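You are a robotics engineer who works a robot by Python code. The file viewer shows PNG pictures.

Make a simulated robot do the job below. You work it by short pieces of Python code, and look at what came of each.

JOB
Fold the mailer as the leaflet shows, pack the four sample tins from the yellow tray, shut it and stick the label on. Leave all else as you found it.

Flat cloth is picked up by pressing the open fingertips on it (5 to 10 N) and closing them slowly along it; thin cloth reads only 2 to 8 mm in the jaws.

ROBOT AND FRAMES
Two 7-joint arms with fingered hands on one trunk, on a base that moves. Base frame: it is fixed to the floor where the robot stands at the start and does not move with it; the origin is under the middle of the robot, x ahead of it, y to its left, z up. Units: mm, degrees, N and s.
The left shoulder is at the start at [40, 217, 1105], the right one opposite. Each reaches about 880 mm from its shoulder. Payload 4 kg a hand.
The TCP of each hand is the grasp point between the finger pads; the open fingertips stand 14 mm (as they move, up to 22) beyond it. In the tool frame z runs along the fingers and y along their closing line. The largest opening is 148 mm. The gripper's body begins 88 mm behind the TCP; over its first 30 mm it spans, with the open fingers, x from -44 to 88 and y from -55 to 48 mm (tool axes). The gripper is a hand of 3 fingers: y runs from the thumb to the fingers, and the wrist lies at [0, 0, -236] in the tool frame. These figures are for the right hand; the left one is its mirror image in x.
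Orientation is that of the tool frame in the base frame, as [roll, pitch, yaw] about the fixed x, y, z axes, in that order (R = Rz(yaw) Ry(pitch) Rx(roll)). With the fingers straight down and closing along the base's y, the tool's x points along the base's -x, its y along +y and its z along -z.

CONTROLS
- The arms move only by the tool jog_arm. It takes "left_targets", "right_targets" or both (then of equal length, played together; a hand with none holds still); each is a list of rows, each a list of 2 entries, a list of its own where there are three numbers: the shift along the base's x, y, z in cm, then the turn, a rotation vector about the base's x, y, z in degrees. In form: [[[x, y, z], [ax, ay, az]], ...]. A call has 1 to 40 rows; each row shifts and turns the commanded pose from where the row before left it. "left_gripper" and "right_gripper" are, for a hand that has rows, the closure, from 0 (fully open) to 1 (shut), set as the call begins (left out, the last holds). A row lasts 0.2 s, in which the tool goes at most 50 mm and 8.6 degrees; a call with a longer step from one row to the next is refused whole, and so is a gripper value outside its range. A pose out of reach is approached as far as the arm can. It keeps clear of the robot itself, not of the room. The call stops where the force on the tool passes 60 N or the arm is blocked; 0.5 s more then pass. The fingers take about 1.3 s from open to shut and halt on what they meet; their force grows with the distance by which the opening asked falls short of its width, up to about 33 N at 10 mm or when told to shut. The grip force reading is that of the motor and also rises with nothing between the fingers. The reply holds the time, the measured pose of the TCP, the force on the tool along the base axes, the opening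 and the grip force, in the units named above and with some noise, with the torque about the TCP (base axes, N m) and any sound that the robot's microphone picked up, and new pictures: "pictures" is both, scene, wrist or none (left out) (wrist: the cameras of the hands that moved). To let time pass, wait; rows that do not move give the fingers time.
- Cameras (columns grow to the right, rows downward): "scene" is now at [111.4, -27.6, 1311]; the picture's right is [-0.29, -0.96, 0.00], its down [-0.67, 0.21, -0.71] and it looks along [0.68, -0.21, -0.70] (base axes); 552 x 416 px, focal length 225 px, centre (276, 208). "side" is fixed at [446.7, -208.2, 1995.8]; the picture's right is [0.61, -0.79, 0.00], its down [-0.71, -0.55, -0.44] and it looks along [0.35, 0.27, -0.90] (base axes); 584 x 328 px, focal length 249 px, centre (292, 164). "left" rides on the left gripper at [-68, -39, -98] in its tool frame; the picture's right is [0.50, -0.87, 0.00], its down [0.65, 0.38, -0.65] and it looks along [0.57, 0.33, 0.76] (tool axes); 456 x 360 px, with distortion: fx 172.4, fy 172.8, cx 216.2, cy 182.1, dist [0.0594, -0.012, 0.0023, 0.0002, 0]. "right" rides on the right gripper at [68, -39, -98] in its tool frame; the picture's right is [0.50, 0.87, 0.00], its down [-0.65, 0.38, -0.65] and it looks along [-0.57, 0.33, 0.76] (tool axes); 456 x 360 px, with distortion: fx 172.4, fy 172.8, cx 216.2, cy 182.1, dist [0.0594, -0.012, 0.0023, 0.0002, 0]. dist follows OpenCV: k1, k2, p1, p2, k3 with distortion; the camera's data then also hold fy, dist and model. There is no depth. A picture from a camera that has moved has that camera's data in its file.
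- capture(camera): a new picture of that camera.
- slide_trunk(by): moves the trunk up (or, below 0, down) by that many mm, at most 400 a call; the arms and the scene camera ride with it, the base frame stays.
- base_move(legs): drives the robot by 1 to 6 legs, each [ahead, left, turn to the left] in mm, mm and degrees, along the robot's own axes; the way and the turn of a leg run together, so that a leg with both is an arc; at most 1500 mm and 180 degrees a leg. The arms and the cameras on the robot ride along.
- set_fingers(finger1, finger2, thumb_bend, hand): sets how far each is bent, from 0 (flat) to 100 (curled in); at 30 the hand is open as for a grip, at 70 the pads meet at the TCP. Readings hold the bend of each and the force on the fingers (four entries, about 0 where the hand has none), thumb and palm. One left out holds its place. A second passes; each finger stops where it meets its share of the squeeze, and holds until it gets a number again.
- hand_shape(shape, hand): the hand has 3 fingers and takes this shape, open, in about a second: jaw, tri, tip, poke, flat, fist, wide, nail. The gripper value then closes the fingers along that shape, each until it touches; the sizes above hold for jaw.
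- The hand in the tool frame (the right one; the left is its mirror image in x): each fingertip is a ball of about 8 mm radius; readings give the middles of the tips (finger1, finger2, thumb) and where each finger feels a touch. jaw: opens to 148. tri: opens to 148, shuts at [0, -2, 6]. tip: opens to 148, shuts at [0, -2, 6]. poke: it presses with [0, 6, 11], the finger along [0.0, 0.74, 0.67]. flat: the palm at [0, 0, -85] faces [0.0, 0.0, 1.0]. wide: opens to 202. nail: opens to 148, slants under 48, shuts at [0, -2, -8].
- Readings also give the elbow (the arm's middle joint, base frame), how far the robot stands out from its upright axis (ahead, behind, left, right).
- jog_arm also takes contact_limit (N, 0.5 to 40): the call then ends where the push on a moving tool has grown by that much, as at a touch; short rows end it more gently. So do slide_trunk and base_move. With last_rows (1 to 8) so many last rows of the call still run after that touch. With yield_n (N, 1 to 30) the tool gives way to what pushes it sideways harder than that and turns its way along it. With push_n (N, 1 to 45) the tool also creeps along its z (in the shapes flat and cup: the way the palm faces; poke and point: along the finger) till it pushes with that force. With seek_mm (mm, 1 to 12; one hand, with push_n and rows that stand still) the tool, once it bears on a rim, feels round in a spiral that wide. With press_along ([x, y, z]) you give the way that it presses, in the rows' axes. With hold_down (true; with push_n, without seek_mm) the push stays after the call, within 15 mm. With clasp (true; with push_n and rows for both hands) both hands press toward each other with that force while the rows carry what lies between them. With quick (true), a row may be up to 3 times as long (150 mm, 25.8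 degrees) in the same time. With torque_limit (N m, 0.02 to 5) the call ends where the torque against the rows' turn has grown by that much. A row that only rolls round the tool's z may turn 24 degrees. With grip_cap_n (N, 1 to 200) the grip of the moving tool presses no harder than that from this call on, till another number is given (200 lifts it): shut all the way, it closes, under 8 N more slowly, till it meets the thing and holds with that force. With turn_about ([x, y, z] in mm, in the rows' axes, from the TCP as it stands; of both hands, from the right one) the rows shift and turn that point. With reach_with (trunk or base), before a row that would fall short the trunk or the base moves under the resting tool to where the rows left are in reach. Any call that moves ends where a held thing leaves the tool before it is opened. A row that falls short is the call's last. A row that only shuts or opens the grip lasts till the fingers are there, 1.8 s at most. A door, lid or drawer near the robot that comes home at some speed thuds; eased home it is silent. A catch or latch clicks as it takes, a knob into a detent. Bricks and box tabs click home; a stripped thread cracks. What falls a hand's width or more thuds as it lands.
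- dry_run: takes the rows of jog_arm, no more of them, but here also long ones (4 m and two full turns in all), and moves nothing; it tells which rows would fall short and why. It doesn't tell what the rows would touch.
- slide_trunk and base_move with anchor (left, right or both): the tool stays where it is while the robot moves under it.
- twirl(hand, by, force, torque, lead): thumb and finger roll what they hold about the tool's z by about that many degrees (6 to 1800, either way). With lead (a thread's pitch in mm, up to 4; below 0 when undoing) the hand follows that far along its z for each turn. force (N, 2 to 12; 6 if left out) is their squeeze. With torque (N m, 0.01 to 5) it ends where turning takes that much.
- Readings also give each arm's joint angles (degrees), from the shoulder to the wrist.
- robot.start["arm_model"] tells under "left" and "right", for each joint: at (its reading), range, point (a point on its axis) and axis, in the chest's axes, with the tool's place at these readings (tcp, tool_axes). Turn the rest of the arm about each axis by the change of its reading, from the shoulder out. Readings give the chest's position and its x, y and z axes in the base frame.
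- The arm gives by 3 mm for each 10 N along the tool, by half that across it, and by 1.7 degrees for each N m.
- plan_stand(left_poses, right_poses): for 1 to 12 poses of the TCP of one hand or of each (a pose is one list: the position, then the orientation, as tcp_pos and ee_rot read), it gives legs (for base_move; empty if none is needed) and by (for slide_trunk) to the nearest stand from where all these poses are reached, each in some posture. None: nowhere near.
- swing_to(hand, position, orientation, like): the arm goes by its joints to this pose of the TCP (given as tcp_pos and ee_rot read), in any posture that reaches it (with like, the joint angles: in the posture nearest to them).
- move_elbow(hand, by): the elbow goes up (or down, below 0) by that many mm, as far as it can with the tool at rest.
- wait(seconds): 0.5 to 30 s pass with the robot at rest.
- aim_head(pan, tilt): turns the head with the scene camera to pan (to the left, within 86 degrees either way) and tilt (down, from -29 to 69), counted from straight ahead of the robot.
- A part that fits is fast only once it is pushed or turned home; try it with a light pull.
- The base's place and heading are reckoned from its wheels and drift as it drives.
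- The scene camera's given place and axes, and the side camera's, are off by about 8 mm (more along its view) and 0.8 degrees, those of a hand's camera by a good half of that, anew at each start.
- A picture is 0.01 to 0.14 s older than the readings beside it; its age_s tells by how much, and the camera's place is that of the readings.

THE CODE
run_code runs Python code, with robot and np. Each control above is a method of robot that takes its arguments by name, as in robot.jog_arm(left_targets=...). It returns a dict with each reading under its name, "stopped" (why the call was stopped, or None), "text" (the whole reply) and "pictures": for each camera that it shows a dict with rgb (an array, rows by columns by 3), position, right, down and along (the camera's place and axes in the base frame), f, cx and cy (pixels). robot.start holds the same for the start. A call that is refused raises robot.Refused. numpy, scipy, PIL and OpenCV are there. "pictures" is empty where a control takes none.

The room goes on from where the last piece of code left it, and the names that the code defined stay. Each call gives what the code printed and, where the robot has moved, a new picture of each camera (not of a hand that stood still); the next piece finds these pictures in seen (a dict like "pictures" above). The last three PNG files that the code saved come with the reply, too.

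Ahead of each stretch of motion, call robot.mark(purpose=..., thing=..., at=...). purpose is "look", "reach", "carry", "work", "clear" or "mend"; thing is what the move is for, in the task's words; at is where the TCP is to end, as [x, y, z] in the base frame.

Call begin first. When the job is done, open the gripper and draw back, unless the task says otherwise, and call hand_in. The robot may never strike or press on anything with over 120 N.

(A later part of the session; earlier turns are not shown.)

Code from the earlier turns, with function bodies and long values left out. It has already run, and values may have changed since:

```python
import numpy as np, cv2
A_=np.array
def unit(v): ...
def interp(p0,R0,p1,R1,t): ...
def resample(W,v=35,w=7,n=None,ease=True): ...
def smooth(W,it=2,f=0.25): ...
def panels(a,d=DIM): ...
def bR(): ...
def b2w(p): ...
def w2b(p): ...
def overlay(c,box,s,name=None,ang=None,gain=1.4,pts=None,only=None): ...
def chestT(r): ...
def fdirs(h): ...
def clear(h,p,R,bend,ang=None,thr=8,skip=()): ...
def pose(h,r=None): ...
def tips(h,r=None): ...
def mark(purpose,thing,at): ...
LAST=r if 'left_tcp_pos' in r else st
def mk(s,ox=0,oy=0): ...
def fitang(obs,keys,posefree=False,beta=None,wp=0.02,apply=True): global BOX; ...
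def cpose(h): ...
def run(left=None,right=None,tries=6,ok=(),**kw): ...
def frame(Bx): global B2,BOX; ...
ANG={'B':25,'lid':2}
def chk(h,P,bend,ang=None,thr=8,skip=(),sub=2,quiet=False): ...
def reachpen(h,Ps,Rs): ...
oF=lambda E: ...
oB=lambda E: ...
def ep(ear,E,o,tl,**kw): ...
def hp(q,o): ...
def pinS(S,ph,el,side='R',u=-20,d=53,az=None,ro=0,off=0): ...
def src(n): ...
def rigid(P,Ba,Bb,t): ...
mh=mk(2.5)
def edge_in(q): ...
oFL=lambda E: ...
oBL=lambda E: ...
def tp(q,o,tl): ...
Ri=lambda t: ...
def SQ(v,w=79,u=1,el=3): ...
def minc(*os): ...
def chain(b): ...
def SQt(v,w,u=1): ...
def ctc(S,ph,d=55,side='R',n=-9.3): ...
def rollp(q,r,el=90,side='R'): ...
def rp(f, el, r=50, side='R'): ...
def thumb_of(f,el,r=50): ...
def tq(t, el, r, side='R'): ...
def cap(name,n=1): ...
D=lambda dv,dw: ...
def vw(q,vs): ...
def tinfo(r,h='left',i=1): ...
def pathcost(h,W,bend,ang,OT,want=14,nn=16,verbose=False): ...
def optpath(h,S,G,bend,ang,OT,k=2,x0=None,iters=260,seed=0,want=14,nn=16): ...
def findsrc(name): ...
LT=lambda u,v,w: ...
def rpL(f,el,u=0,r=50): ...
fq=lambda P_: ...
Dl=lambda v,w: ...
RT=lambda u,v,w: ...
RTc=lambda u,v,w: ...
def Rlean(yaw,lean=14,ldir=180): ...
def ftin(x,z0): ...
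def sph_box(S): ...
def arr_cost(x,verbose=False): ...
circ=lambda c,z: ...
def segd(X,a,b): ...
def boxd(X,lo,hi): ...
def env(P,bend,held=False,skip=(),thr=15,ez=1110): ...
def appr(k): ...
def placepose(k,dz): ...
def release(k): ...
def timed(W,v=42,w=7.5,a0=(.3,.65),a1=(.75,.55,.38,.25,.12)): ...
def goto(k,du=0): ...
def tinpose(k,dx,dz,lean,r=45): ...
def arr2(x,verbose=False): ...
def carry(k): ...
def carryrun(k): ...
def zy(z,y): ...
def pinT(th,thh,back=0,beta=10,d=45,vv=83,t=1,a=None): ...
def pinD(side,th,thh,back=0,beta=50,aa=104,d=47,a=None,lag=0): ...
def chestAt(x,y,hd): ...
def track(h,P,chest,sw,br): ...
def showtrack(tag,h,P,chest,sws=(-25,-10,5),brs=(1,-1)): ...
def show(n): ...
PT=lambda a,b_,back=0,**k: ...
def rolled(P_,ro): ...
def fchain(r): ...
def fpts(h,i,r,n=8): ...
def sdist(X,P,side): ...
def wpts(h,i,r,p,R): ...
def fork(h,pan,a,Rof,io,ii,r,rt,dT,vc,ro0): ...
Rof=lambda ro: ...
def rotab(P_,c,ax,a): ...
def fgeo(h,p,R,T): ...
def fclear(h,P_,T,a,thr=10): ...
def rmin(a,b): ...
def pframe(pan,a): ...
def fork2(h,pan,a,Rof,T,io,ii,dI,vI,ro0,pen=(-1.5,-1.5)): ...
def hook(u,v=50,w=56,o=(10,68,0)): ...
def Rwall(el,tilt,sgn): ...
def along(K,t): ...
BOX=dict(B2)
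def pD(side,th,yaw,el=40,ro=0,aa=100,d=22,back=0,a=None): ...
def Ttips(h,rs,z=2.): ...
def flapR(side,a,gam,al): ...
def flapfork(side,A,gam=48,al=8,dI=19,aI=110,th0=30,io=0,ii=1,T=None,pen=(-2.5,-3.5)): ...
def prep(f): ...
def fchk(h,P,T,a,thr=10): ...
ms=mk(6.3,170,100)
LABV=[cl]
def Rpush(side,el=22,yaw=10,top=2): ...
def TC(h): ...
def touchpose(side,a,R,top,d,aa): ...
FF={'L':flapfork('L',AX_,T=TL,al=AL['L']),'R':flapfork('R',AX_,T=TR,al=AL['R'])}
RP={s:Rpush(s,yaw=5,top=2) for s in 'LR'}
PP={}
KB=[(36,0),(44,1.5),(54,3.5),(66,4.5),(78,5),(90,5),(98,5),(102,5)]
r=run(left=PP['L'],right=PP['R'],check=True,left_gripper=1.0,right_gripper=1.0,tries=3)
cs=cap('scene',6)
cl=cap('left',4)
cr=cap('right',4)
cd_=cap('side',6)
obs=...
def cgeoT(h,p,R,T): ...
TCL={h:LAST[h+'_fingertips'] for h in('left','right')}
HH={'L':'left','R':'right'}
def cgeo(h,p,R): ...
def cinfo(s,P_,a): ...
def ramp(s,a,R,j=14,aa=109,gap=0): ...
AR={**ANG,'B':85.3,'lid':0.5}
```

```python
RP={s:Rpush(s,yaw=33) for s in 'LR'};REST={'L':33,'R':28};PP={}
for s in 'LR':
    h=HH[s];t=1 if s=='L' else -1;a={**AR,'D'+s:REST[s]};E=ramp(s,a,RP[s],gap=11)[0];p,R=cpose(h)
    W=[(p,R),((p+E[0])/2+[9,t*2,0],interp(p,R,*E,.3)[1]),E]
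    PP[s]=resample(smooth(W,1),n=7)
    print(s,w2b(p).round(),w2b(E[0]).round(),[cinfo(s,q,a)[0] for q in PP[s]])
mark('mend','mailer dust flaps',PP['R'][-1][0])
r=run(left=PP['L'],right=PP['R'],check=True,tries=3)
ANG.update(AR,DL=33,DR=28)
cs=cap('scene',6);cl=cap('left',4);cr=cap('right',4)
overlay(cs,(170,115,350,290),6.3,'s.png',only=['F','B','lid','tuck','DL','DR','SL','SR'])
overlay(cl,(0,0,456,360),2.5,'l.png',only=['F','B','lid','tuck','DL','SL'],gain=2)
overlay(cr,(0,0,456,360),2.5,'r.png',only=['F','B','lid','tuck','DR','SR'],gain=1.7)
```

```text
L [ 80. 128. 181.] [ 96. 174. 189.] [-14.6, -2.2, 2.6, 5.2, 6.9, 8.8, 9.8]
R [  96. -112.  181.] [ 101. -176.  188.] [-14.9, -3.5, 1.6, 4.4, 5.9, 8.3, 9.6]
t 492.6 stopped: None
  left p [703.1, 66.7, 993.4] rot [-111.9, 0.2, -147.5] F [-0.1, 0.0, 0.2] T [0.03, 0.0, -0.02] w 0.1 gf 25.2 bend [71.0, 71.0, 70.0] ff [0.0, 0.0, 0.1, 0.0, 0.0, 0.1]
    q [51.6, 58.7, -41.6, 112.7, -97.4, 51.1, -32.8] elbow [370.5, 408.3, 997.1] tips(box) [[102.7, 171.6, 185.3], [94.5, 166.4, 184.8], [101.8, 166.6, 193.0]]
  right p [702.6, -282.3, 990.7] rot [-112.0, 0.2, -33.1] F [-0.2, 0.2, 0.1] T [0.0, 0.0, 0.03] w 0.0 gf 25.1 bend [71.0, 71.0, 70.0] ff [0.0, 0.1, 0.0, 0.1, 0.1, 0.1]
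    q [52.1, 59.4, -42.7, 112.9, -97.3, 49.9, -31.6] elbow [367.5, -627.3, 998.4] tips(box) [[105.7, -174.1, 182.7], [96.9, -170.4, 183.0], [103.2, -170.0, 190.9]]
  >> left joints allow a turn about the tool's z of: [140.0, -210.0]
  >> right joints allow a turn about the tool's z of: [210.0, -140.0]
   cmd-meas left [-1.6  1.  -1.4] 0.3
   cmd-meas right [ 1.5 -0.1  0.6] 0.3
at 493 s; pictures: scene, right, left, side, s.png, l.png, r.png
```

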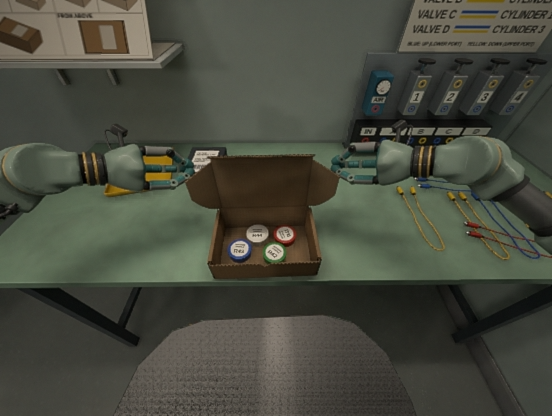

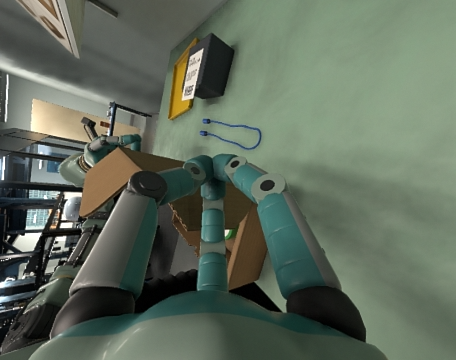

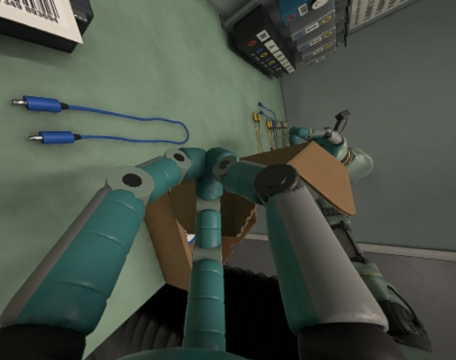

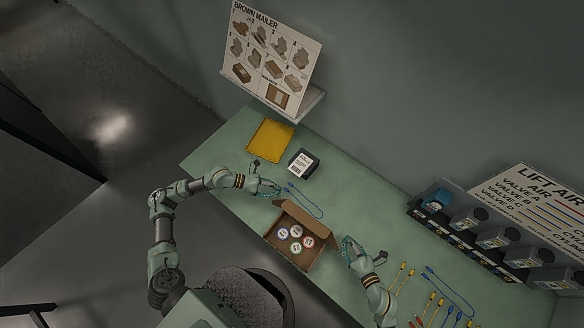

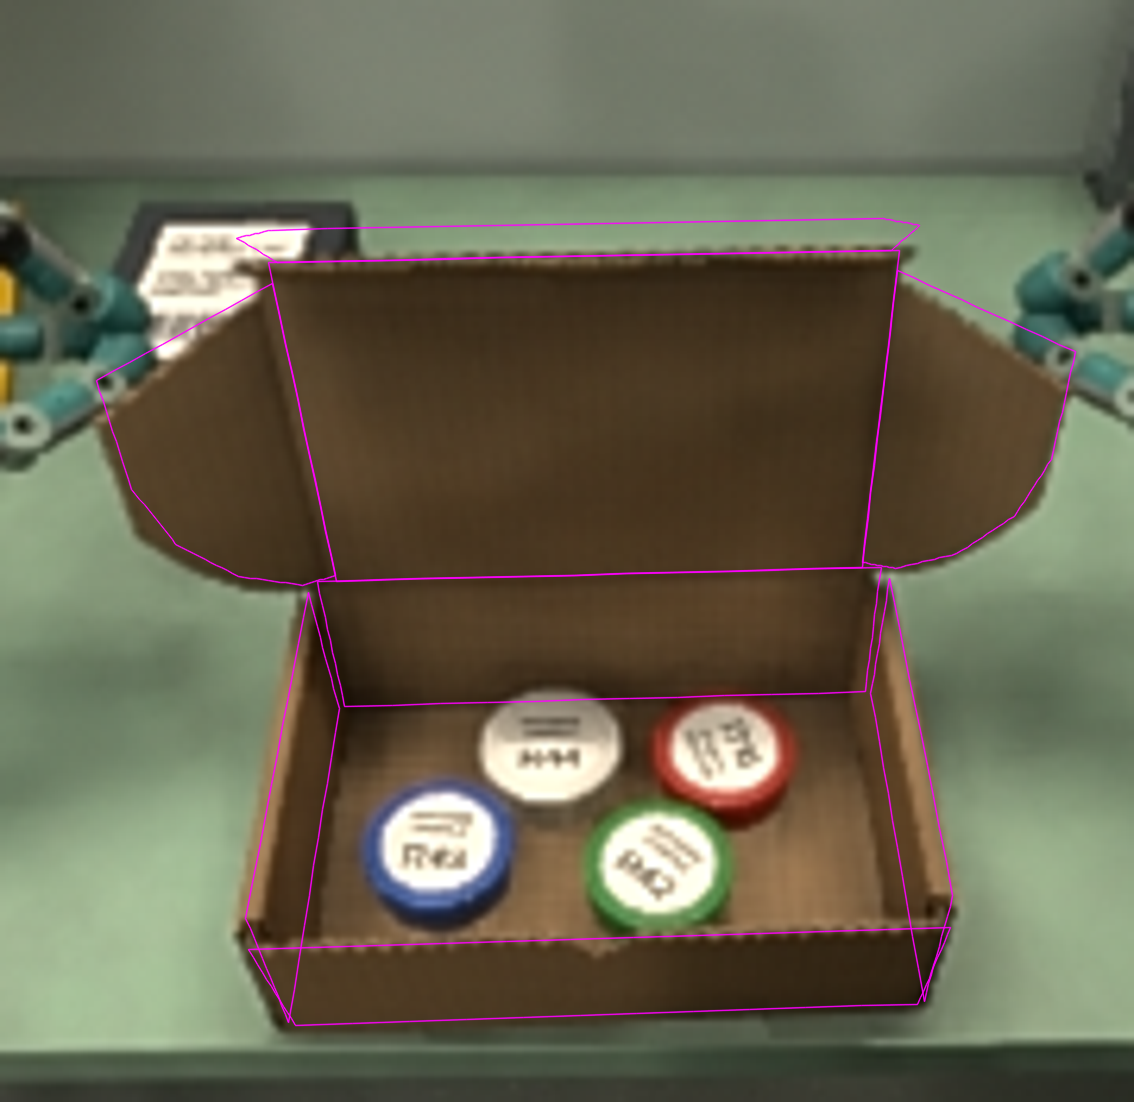

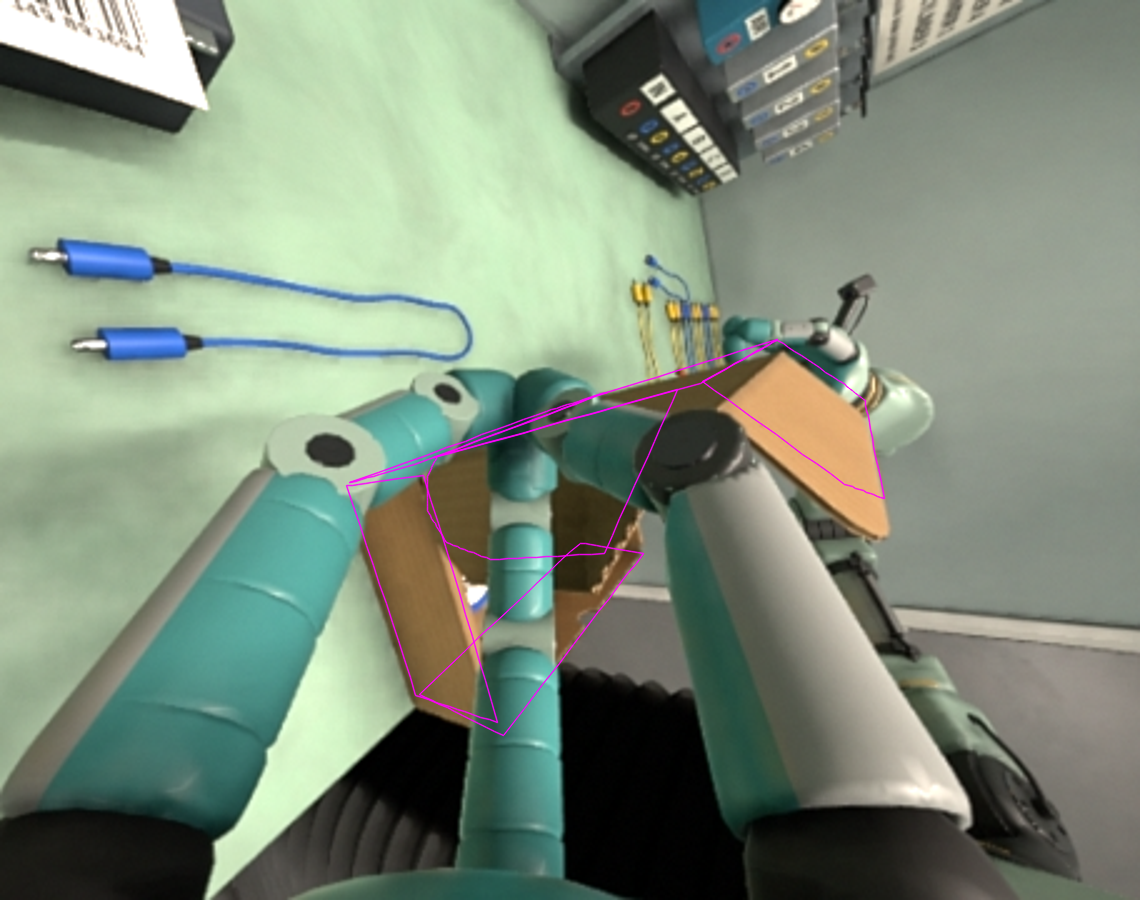

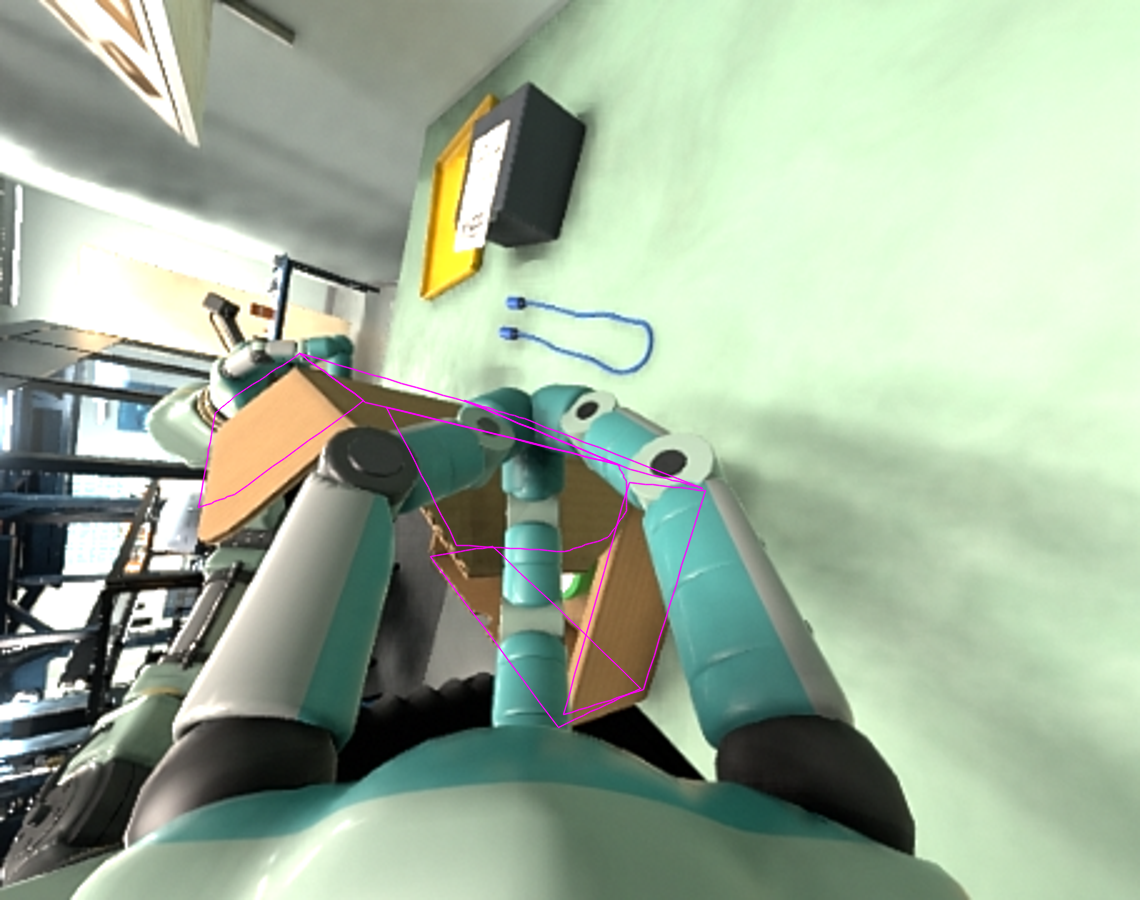

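```python
LABV+=[cl,cr];ms=mk(6.3,170,115);ANG.update(lid=4.5)
obs=[(cs,ms,{'Df_R':(1072,390),'Df_L':(97,424),'Ft_R':(953,922),'Ft_L':(240,945),'N':(598,955),'C_FR':(928,1006),'C_FL':(280,1031),'Lh_R':(882,568),'Lh_L':(310,578)}),
 (cl,mh,{'Lf_R':(783,352),'Lf_L':(712,400),'T_L':(881,538),'Df_L':(596,593),'C_FL':(415,706)}),(cr,mh,{'Lf_L':(299,367),'Df_R':(466,578),'C_FR':(645,694),'T_R':(201,540)})]
x=fitang(obs,['lid','tuck','F','DL','DR'],posefree=True,apply=True);frame(BOX);print(BOX,ANG)
overlay(cs,(170,115,350,290),6.3,'s.png',only=['F','B','lid','tuck','DL','DR','SL','SR'])
overlay(cl,(120,120,370,310),4.5,'l.png',only=['F','B','lid','tuck','DL','SL'],gain=2)
overlay(cr,(60,120,310,310),4.5,'r.png',only=['F','B','lid','tuck','DR','SR'],gain=1.7)
for s in 'LR': print(cinfo(s,pose(HH[s]),ANG))
```

```text
{'lid': 4.4, 'tuck': 52.3, 'F': 83.7, 'DL': 36.7, 'DR': 31.0} dpose [-1.3  0.9 -0.   0. ] rms 1.58
{'c': array([ 603.1, -104.6,  803. ]), 'yaw': np.float64(-0.278849152696722)} {'B': 85.3, 'lid': 4.4, 'F': 83.7, 'FL': 90, 'BR': 90, 'BL': 90, 'FR': 90, 'SR': 90, 'IR': 180, 'DR': 31.0, 'DL': 36.7, 'SL': 90, 'IL': 180, 'tuck': 52.3}
(14.1, 1, 9, [85, 111, -19], 'tips', [[37, 111, -54], [38, 111, -44], [34, 119, -50]])
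(15.3, 1, 10, [87, 109, -16], 'tips', [[44, 109, -55], [46, 109, -45], [42, 117, -50]])
at 493 s; pictures: s.png, l.png, r.png
```

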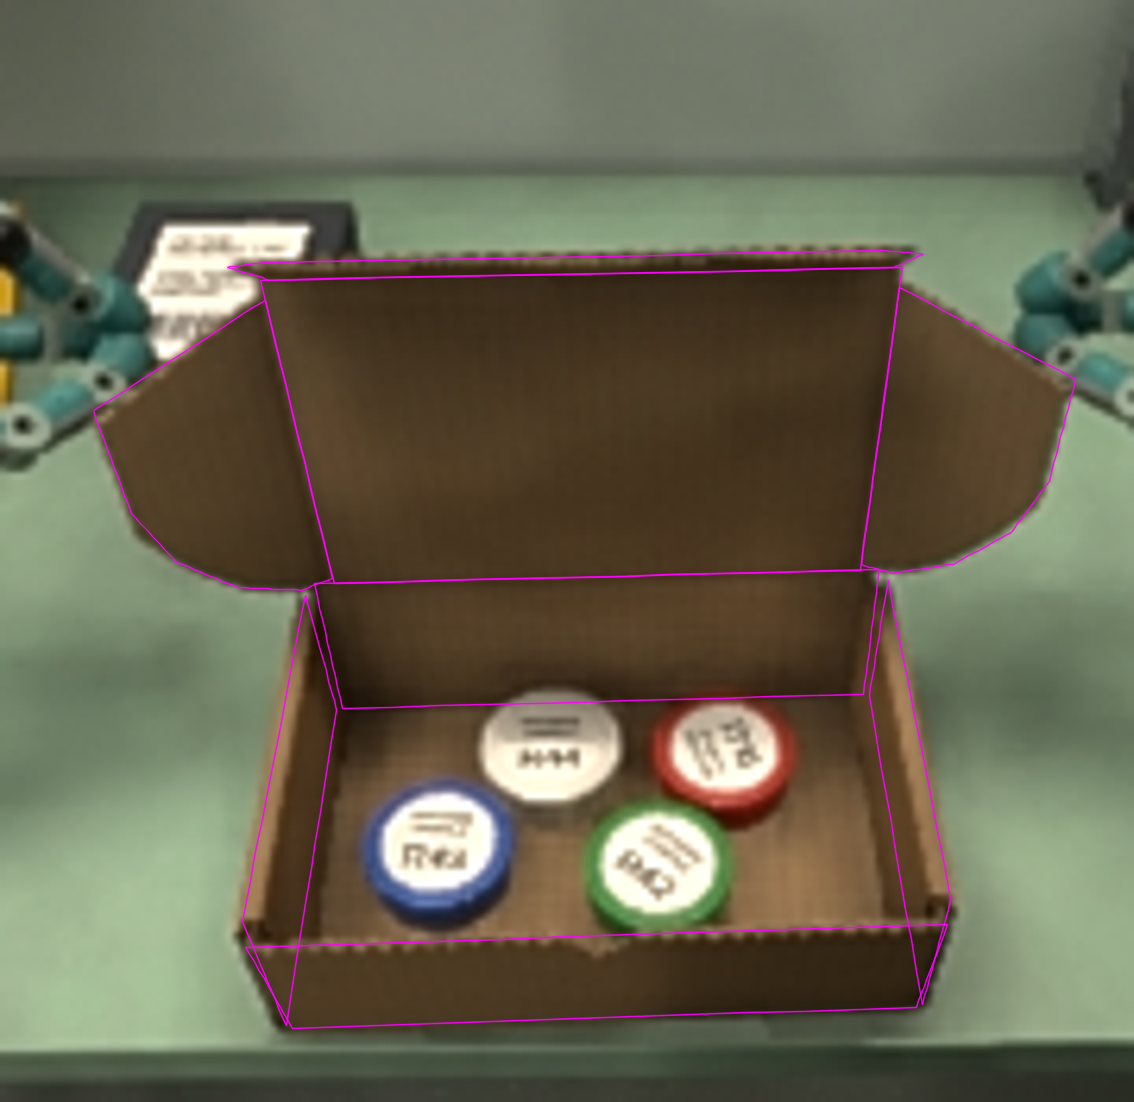

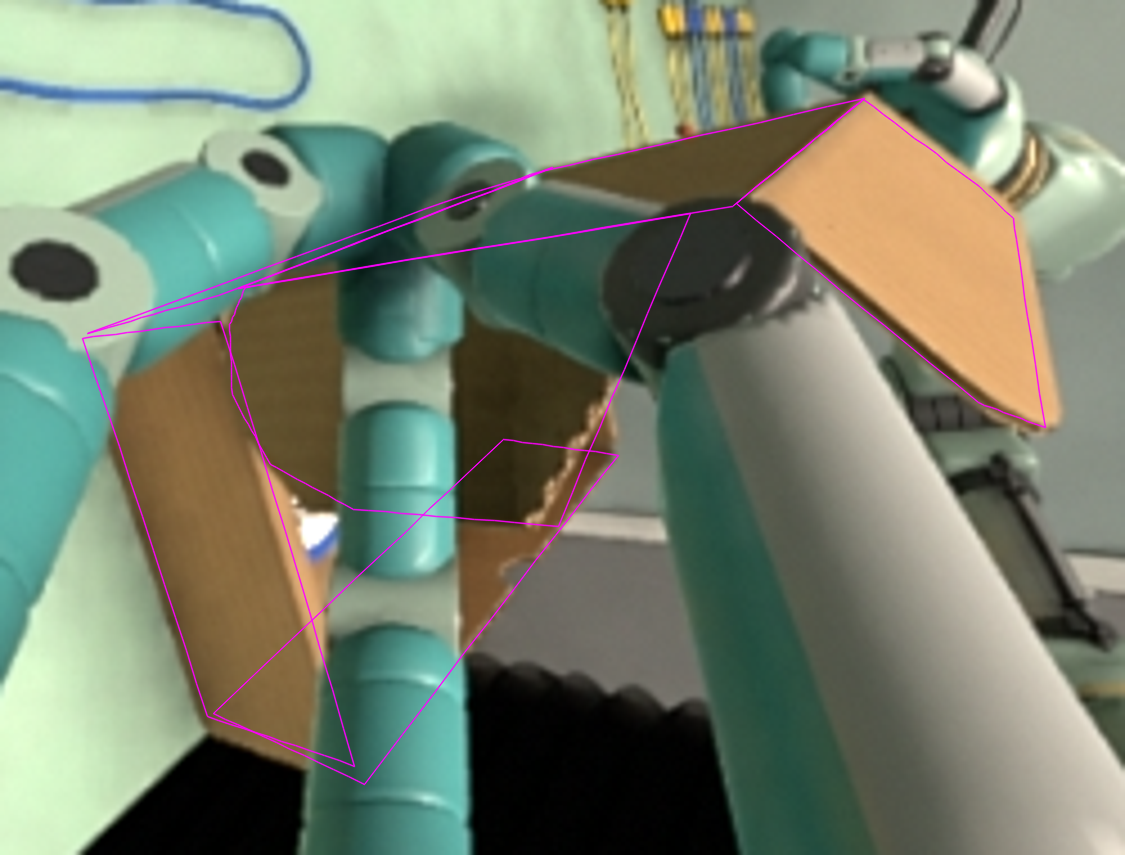

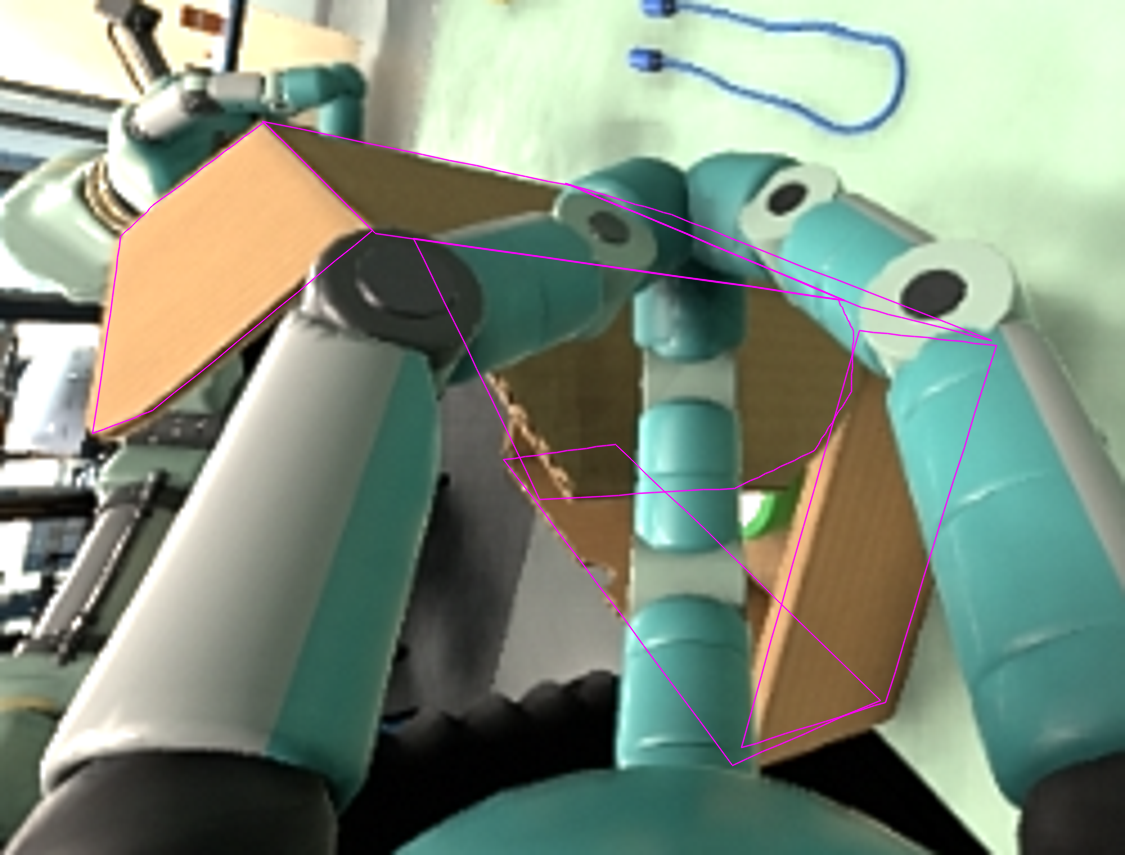

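```python
RP={s:Rpush(s,yaw=33) for s in 'LR'};PP={};L0=ANG['lid']
for s in 'LR':
    h=HH[s];th0=ANG['D'+s]
    S=[ramp(s,ANG,RP[s],aa=106,gap=g)[0] for g in (7,2)]
    for th,ld in ((40,0.3),(47,1),(54,1.5),(60,2),(64,2),(66,2)): S.append(ramp(s,{**ANG,'D'+s:th,'lid':L0+ld},RP[s],aa=106)[0])
    PP[s]=[interp(*cpose(h),*S[0],.4)]+S;print(s,[w2b(q[0]).round().tolist() for q in PP[s]])
mark('work','mailer dust flaps',PP['R'][-1][0])
r=run(left=PP['L'],right=PP['R'],check=True,tries=2)
ANG.update(DL=66,DR=66,lid=L0+2)
cs=cap('scene',6);cl=cap('left',4);cr=cap('right',4)
overlay(cs,(170,115,350,290),6.3,'s.png',only=['F','B','lid','tuck','DL','DR','SL','SR'])
overlay(cl,(0,0,456,360),2.5,'l.png',only=['F','B','lid','tuck','DL','SL'],gain=2)
overlay(cr,(0,0,456,360),2.5,'r.png',only=['F','B','lid','tuck','DR','SR'],gain=1.7)
```

```text
L [[92.0, 171.0, 187.0], [84.0, 168.0, 184.0], [82.0, 163.0, 184.0], [78.0, 159.0, 184.0], [71.0, 153.0, 184.0], [65.0, 147.0, 183.0], [60.0, 142.0, 183.0], [58.0, 138.0, 183.0], [57.0, 136.0, 183.0]]
R [[97.0, -175.0, 187.0], [89.0, -171.0, 184.0], [87.0, -166.0, 184.0], [77.0, -159.0, 184.0], [70.0, -153.0, 183.0], [64.0, -147.0, 183.0], [59.0, -142.0, 182.0], [57.0, -138.0, 182.0], [56.0, -136.0, 182.0]]
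t 494.8 stopped: None
  left p [661.0, 31.3, 985.4] rot [-111.8, 0.2, -147.6] F [0.1, 1.7, 1.0] T [0.0, -0.01, -0.06] w 0.1 gf 25.0 bend [71.0, 71.0, 70.0] ff [0.1, 2.0, 0.0, 0.0, 0.0, 0.0]
    q [49.2, 59.1, -42.5, 124.0, -109.5, 48.3, -17.1] elbow [361.2, 410.4, 986.7] tips(box) [[62.0, 135.1, 177.3], [53.8, 129.9, 176.8], [61.1, 130.1, 185.0]]
  right p [657.2, -240.4, 985.6] rot [-112.1, 0.1, -33.0] F [-0.4, -2.4, -0.5] T [-0.03, -0.05, 0.06] w 0.0 gf 24.6 bend [71.0, 71.0, 70.0] ff [0.0, 2.3, 0.0, 0.0, 0.0, 0.0]
    q [49.7, 59.6, -43.8, 125.5, -111.8, 47.6, -13.5] elbow [364.5, -628.5, 991.6] tips(box) [[61.4, -133.3, 177.6], [52.6, -129.6, 177.8], [58.9, -129.2, 185.8]]
  >> left_touch: [-, [26.3, 10.0, -4.1], -]
  >> right_touch: [-, [-25.7, 8.6, -2.9], -]
  >> left joints allow a turn about the tool's z of: [160.0, -240.0]
  >> right joints allow a turn about the tool's z of: [240.0, -170.0]
   cmd-meas left [-0.5 -0.5  0.2] 0.4
   cmd-meas right [ 1.4 -0.1 -0.4] 0.3
at 495 s; pictures: scene, right, left, side, s.png, l.png, r.png
```

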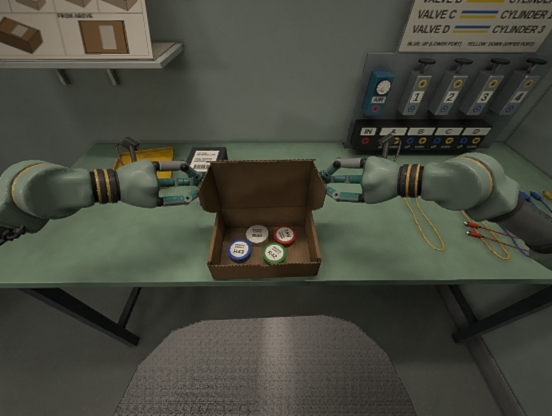

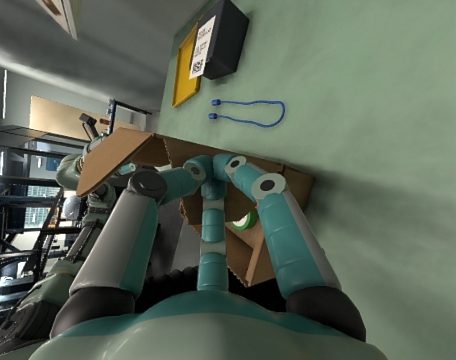

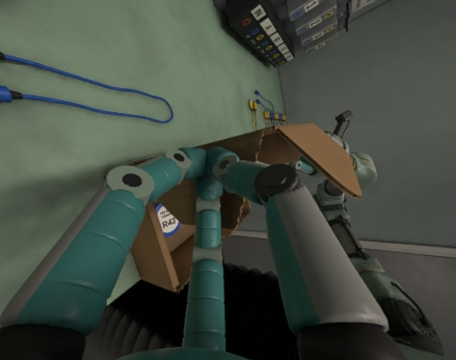

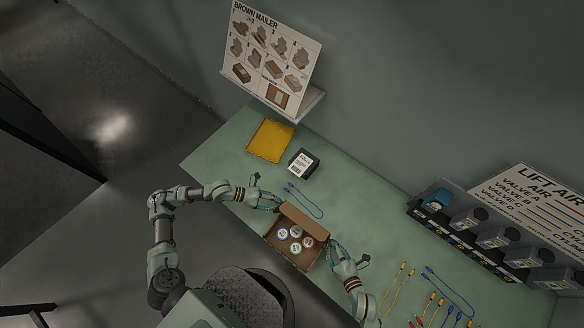

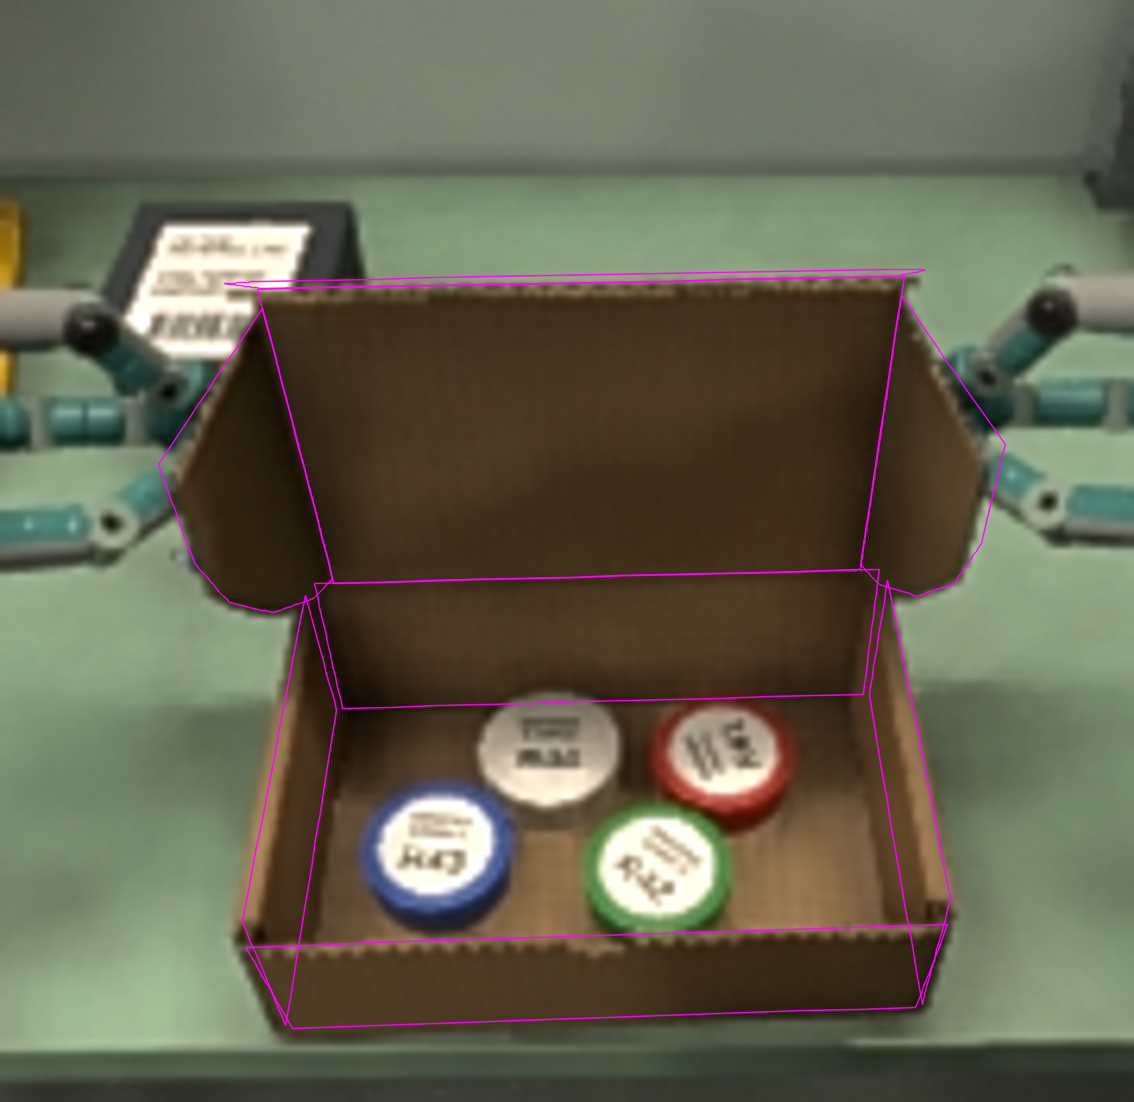

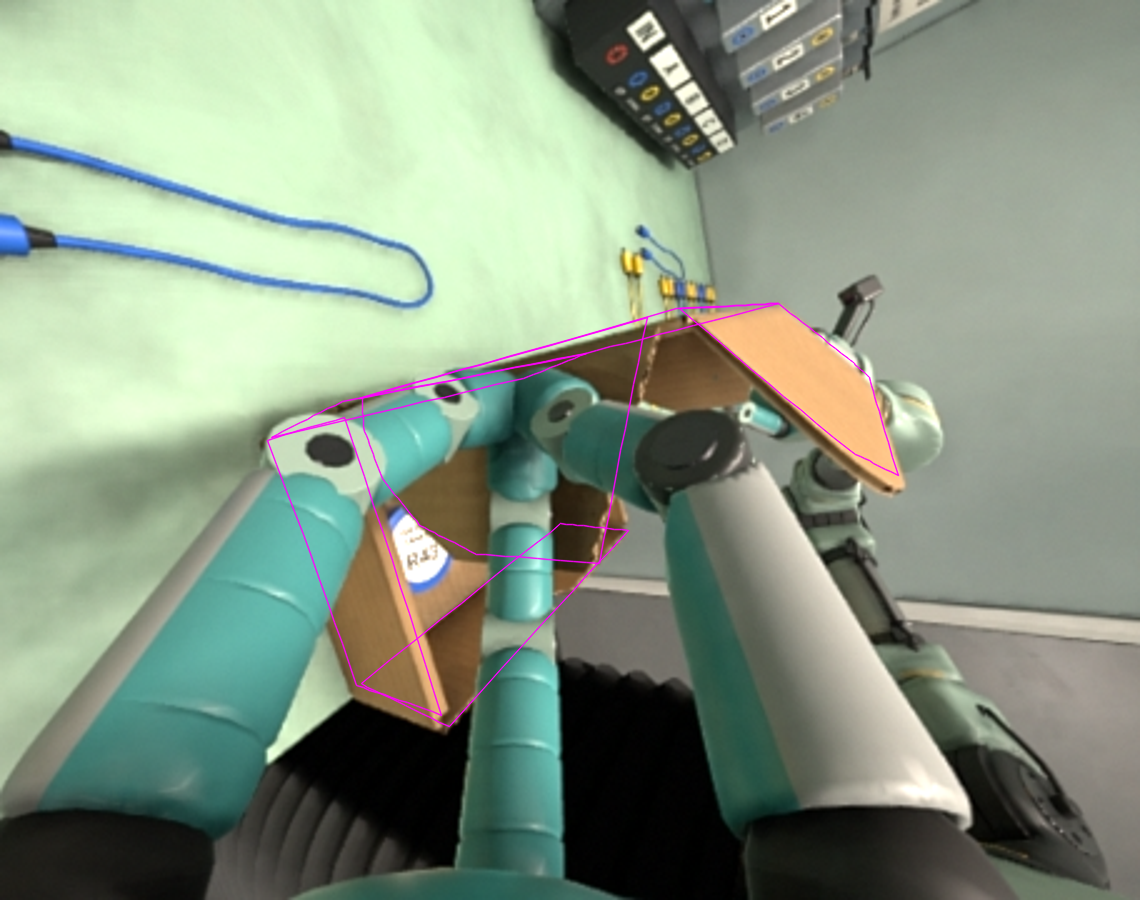

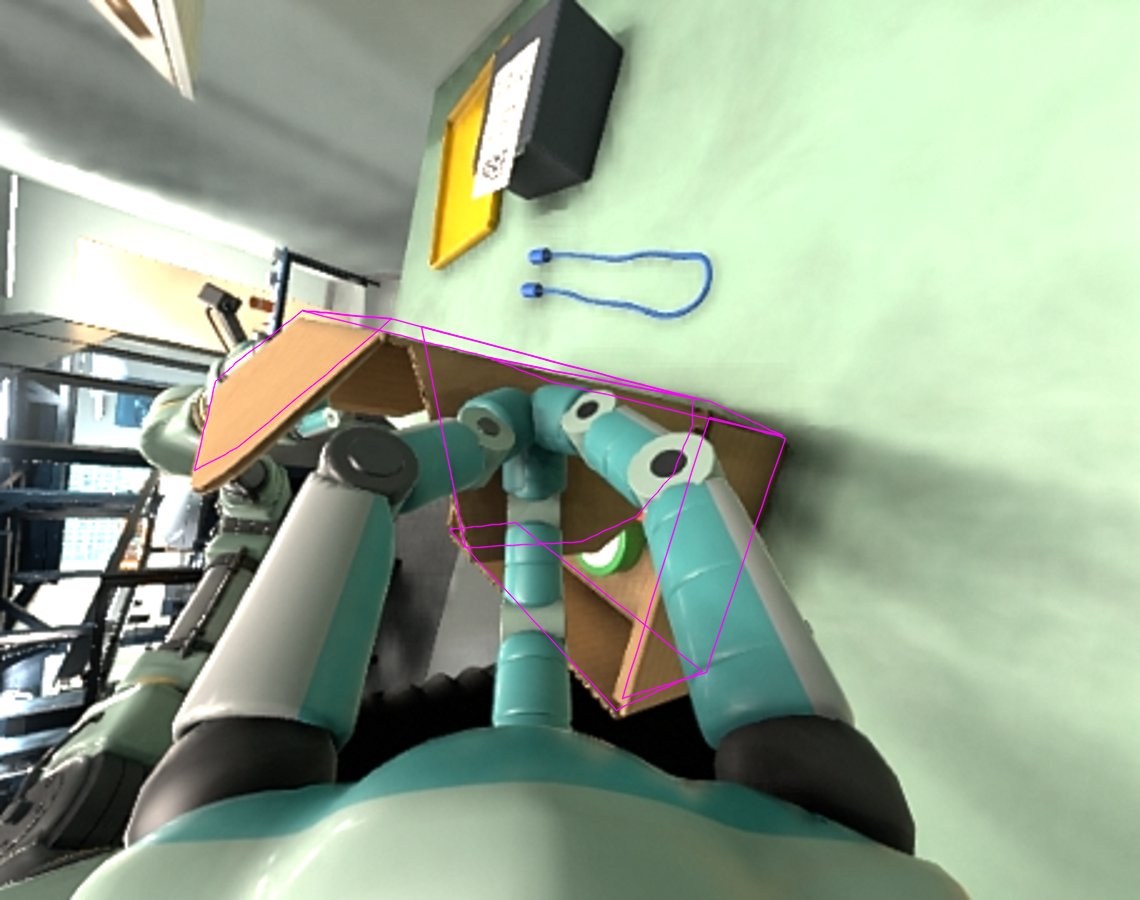

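```python
LABV+=[cr];ANG.update(DL=72,DR=72,lid=7.5)
obs=[(cs,ms,{'Df_R':(983,462),'Df_L':(177,486),'Ft_R':(950,925),'Ft_L':(239,948),'N':(598,957),'C_FR':(926,1009),'C_FL':(280,1033)}),
 (cl,mh,{'Lf_R':(779,304),'Lf_L':(684,319),'T_L':(895,492),'Df_L':(592,564),'C_FL':(353,695),'Ft_L':(447,730)}),(cr,mh,{'Lf_L':(303,316),'Lf_R':(383,336),'Df_R':(474,560),'T_R':(197,492),'Ft_R':(620,715),'C_BR':(787,441)})]
x=fitang(obs,['lid','tuck','F','DL','DR'],posefree=True,apply=True);frame(BOX);print(BOX,ANG)
for s in 'LR': print(cinfo(s,pose(HH[s]),ANG))
def onflap(s,a,R,d,aa,n,i=2):
    P,o,e_d,e_c,nin=pframe('D'+s,a);return o+e_d*d+e_c*aa-nin*n-R@A_(TCL[HH[s]][i]),R
PP={}
for s in 'LR':
    h=HH[s];P,o,e_d,e_c,nin=pframe('D'+s,ANG);q=tips(h)[2];d0,a0,n0=(q-o)@e_d,(q-o)@e_c,-(q-o)@nin;th0=ANG['D'+s];off=cpose(h)[0]-pose(h)[0]
    PP[s]=[]
    for t in (.1,.28,.48,.68,.85,.95,1):
        th=th0+(101-th0)*t;R=Rpush(s,yaw=33-15*t);n=8.5+(n0-8.5)*max(0,1-t/0.8)
        q_=onflap(s,{**ANG,'D'+s:th},R,d0+3*t,a0,n);PP[s].append((q_[0]+off*(1-t),R))
    print(s,d0,a0,n0,[w2b(q[0]).round().tolist() for q in PP[s]],cinfo(s,PP[s][-1],{**ANG,'D'+s:101}))
```

```text
{'lid': 7.8, 'tuck': 52.1, 'F': 82.4, 'DL': 69.3, 'DR': 67.6} dpose [-0.4 -0.2 -0.5  0. ] rms 1.28
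{'c': array([ 602.7, -104.8,  803. ]), 'yaw': np.float64(-0.7912794855708538)} {'B': 85.3, 'lid': 7.8, 'F': 82.4, 'FL': 90, 'BR': 90, 'BL': 90, 'FR': 90, 'SR': 90, 'IR': 180, 'DR': 67.6, 'DL': 69.3, 'SL': 90, 'IL': 180, 'tuck': 52.1}
(2.8, 1, 23, [30, 104, -12], 'tips', [[24, 104, -20], [30, 104, -12], [23, 112, -15]])
(0.8, 1, 23, [29, 105, -10], 'tips', [[22, 104, -16], [29, 105, -10], [22, 113, -12]])
L 22.787168758049337 111.80213735319515 14.815010700523224 [[54.0, 135.0, 182.0], [52.0, 132.0, 182.0], [50.0, 129.0, 182.0], [48.0, 125.0, 182.0], [48.0, 121.0, 182.0], [47.0, 120.0, 182.0], [47.0, 119.0, 182.0]] (-0.5, 2, 23, [26, 112, -8], 'tips', [[23, 104, -13], [33, 104, -12], [26, 112, -8]])
R 22.168085545462418 112.57115345616134 11.850743583118511 [[56.0, -134.0, 182.0], [54.0, -131.0, 182.0], [51.0, -128.0, 182.0], [50.0, -125.0, 182.0], [48.0, -122.0, 182.0], [48.0, -120.0, 182.0], [48.0, -120.0, 182.0]] (-0.5, 2, 23, [25, 113, -8], 'tips', [[22, 104, -11], [31, 105, -12], [25, 113, -8]])
at 495 s; pictures: none, as the robot has not moved
```

```python
PP={}
for s in 'LR':
    h=HH[s];P,o,e_d,e_c,nin=pframe('D'+s,ANG);q=tips(h)[2];d0,a0,n0=(q-o)@e_d,(q-o)@e_c,-(q-o)@nin;th0=ANG['D'+s];off=cpose(h)[0]-pose(h)[0]
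    PP[s]=[]
    for t in (.1,.28,.48,.68,.85,.95,1):
        th=th0+(101-th0)*t;R=Rpush(s,yaw=33-8*t);n=6.5+(n0-6.5)*max(0,1-t/0.9)
        q_=onflap(s,{**ANG,'D'+s:th},R,d0+1*t,a0,n);PP[s].append((q_[0]+off*(1-t),R))
r=run(left=PP['L'],right=PP['R'],check=True,tries=2)
ANG.update(DL=100,DR=100)
cs=cap('scene',6);cl=cap('left',4);cr=cap('right',4)
overlay(cs,(170,115,350,290),6.3,'s.png',only=['F','B','lid','tuck','DL','DR','SL','SR'])
overlay(cl,(0,0,456,360),2.5,'l.png',only=['F','B','lid','tuck','DL','SL'],gain=2)
overlay(cr,(0,0,456,360),2.5,'r.png',only=['F','B','lid','tuck','DR','SR'],gain=1.7)
```

```text
t 496.5 stopped: None
  left p [654.9, 14.3, 985.3] rot [-112.4, 0.1, -155.8] F [1.0, 4.5, 0.1] T [0.0, 0.02, 0.06] w 0.1 gf 25.0 bend [71.0, 70.0, 70.0] ff [0.1, 0.0, 0.0, 0.0, 0.1, 0.0]
    q [51.5, 56.5, -43.7, 119.7, -98.4, 52.0, -31.5] elbow [378.0, 404.5, 987.1] tips(box) [[55.1, 118.5, 176.3], [46.4, 113.6, 175.7], [53.7, 113.0, 183.7]]
  right p [648.8, -224.7, 986.3] rot [-112.2, 0.1, -25.8] F [0.4, -5.2, -0.3] T [0.02, 0.0, -0.03] w 0.0 gf 25.1 bend [70.0, 71.0, 70.0] ff [0.1, 0.0, 0.0, 0.0, 0.0, 0.0]
    q [51.6, 57.5, -44.8, 122.2, -101.4, 49.7, -26.1] elbow [373.6, -619.4, 988.9] tips(box) [[55.0, -117.2, 177.6], [44.8, -113.7, 178.5], [51.0, -112.7, 186.7]]
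  >> left joints allow a turn about the tool's z of: [140.0, -210.0]
  >> right joints allow a turn about the tool's z of: [250.0, -150.0]
   cmd-meas left [-1.8 -2.5 -0.3] 0.4
   cmd-meas right [ 1.5  1.4 -1.1] 0.2
at 497 s; pictures: scene, right, left, side, s.png, l.png, r.png
```

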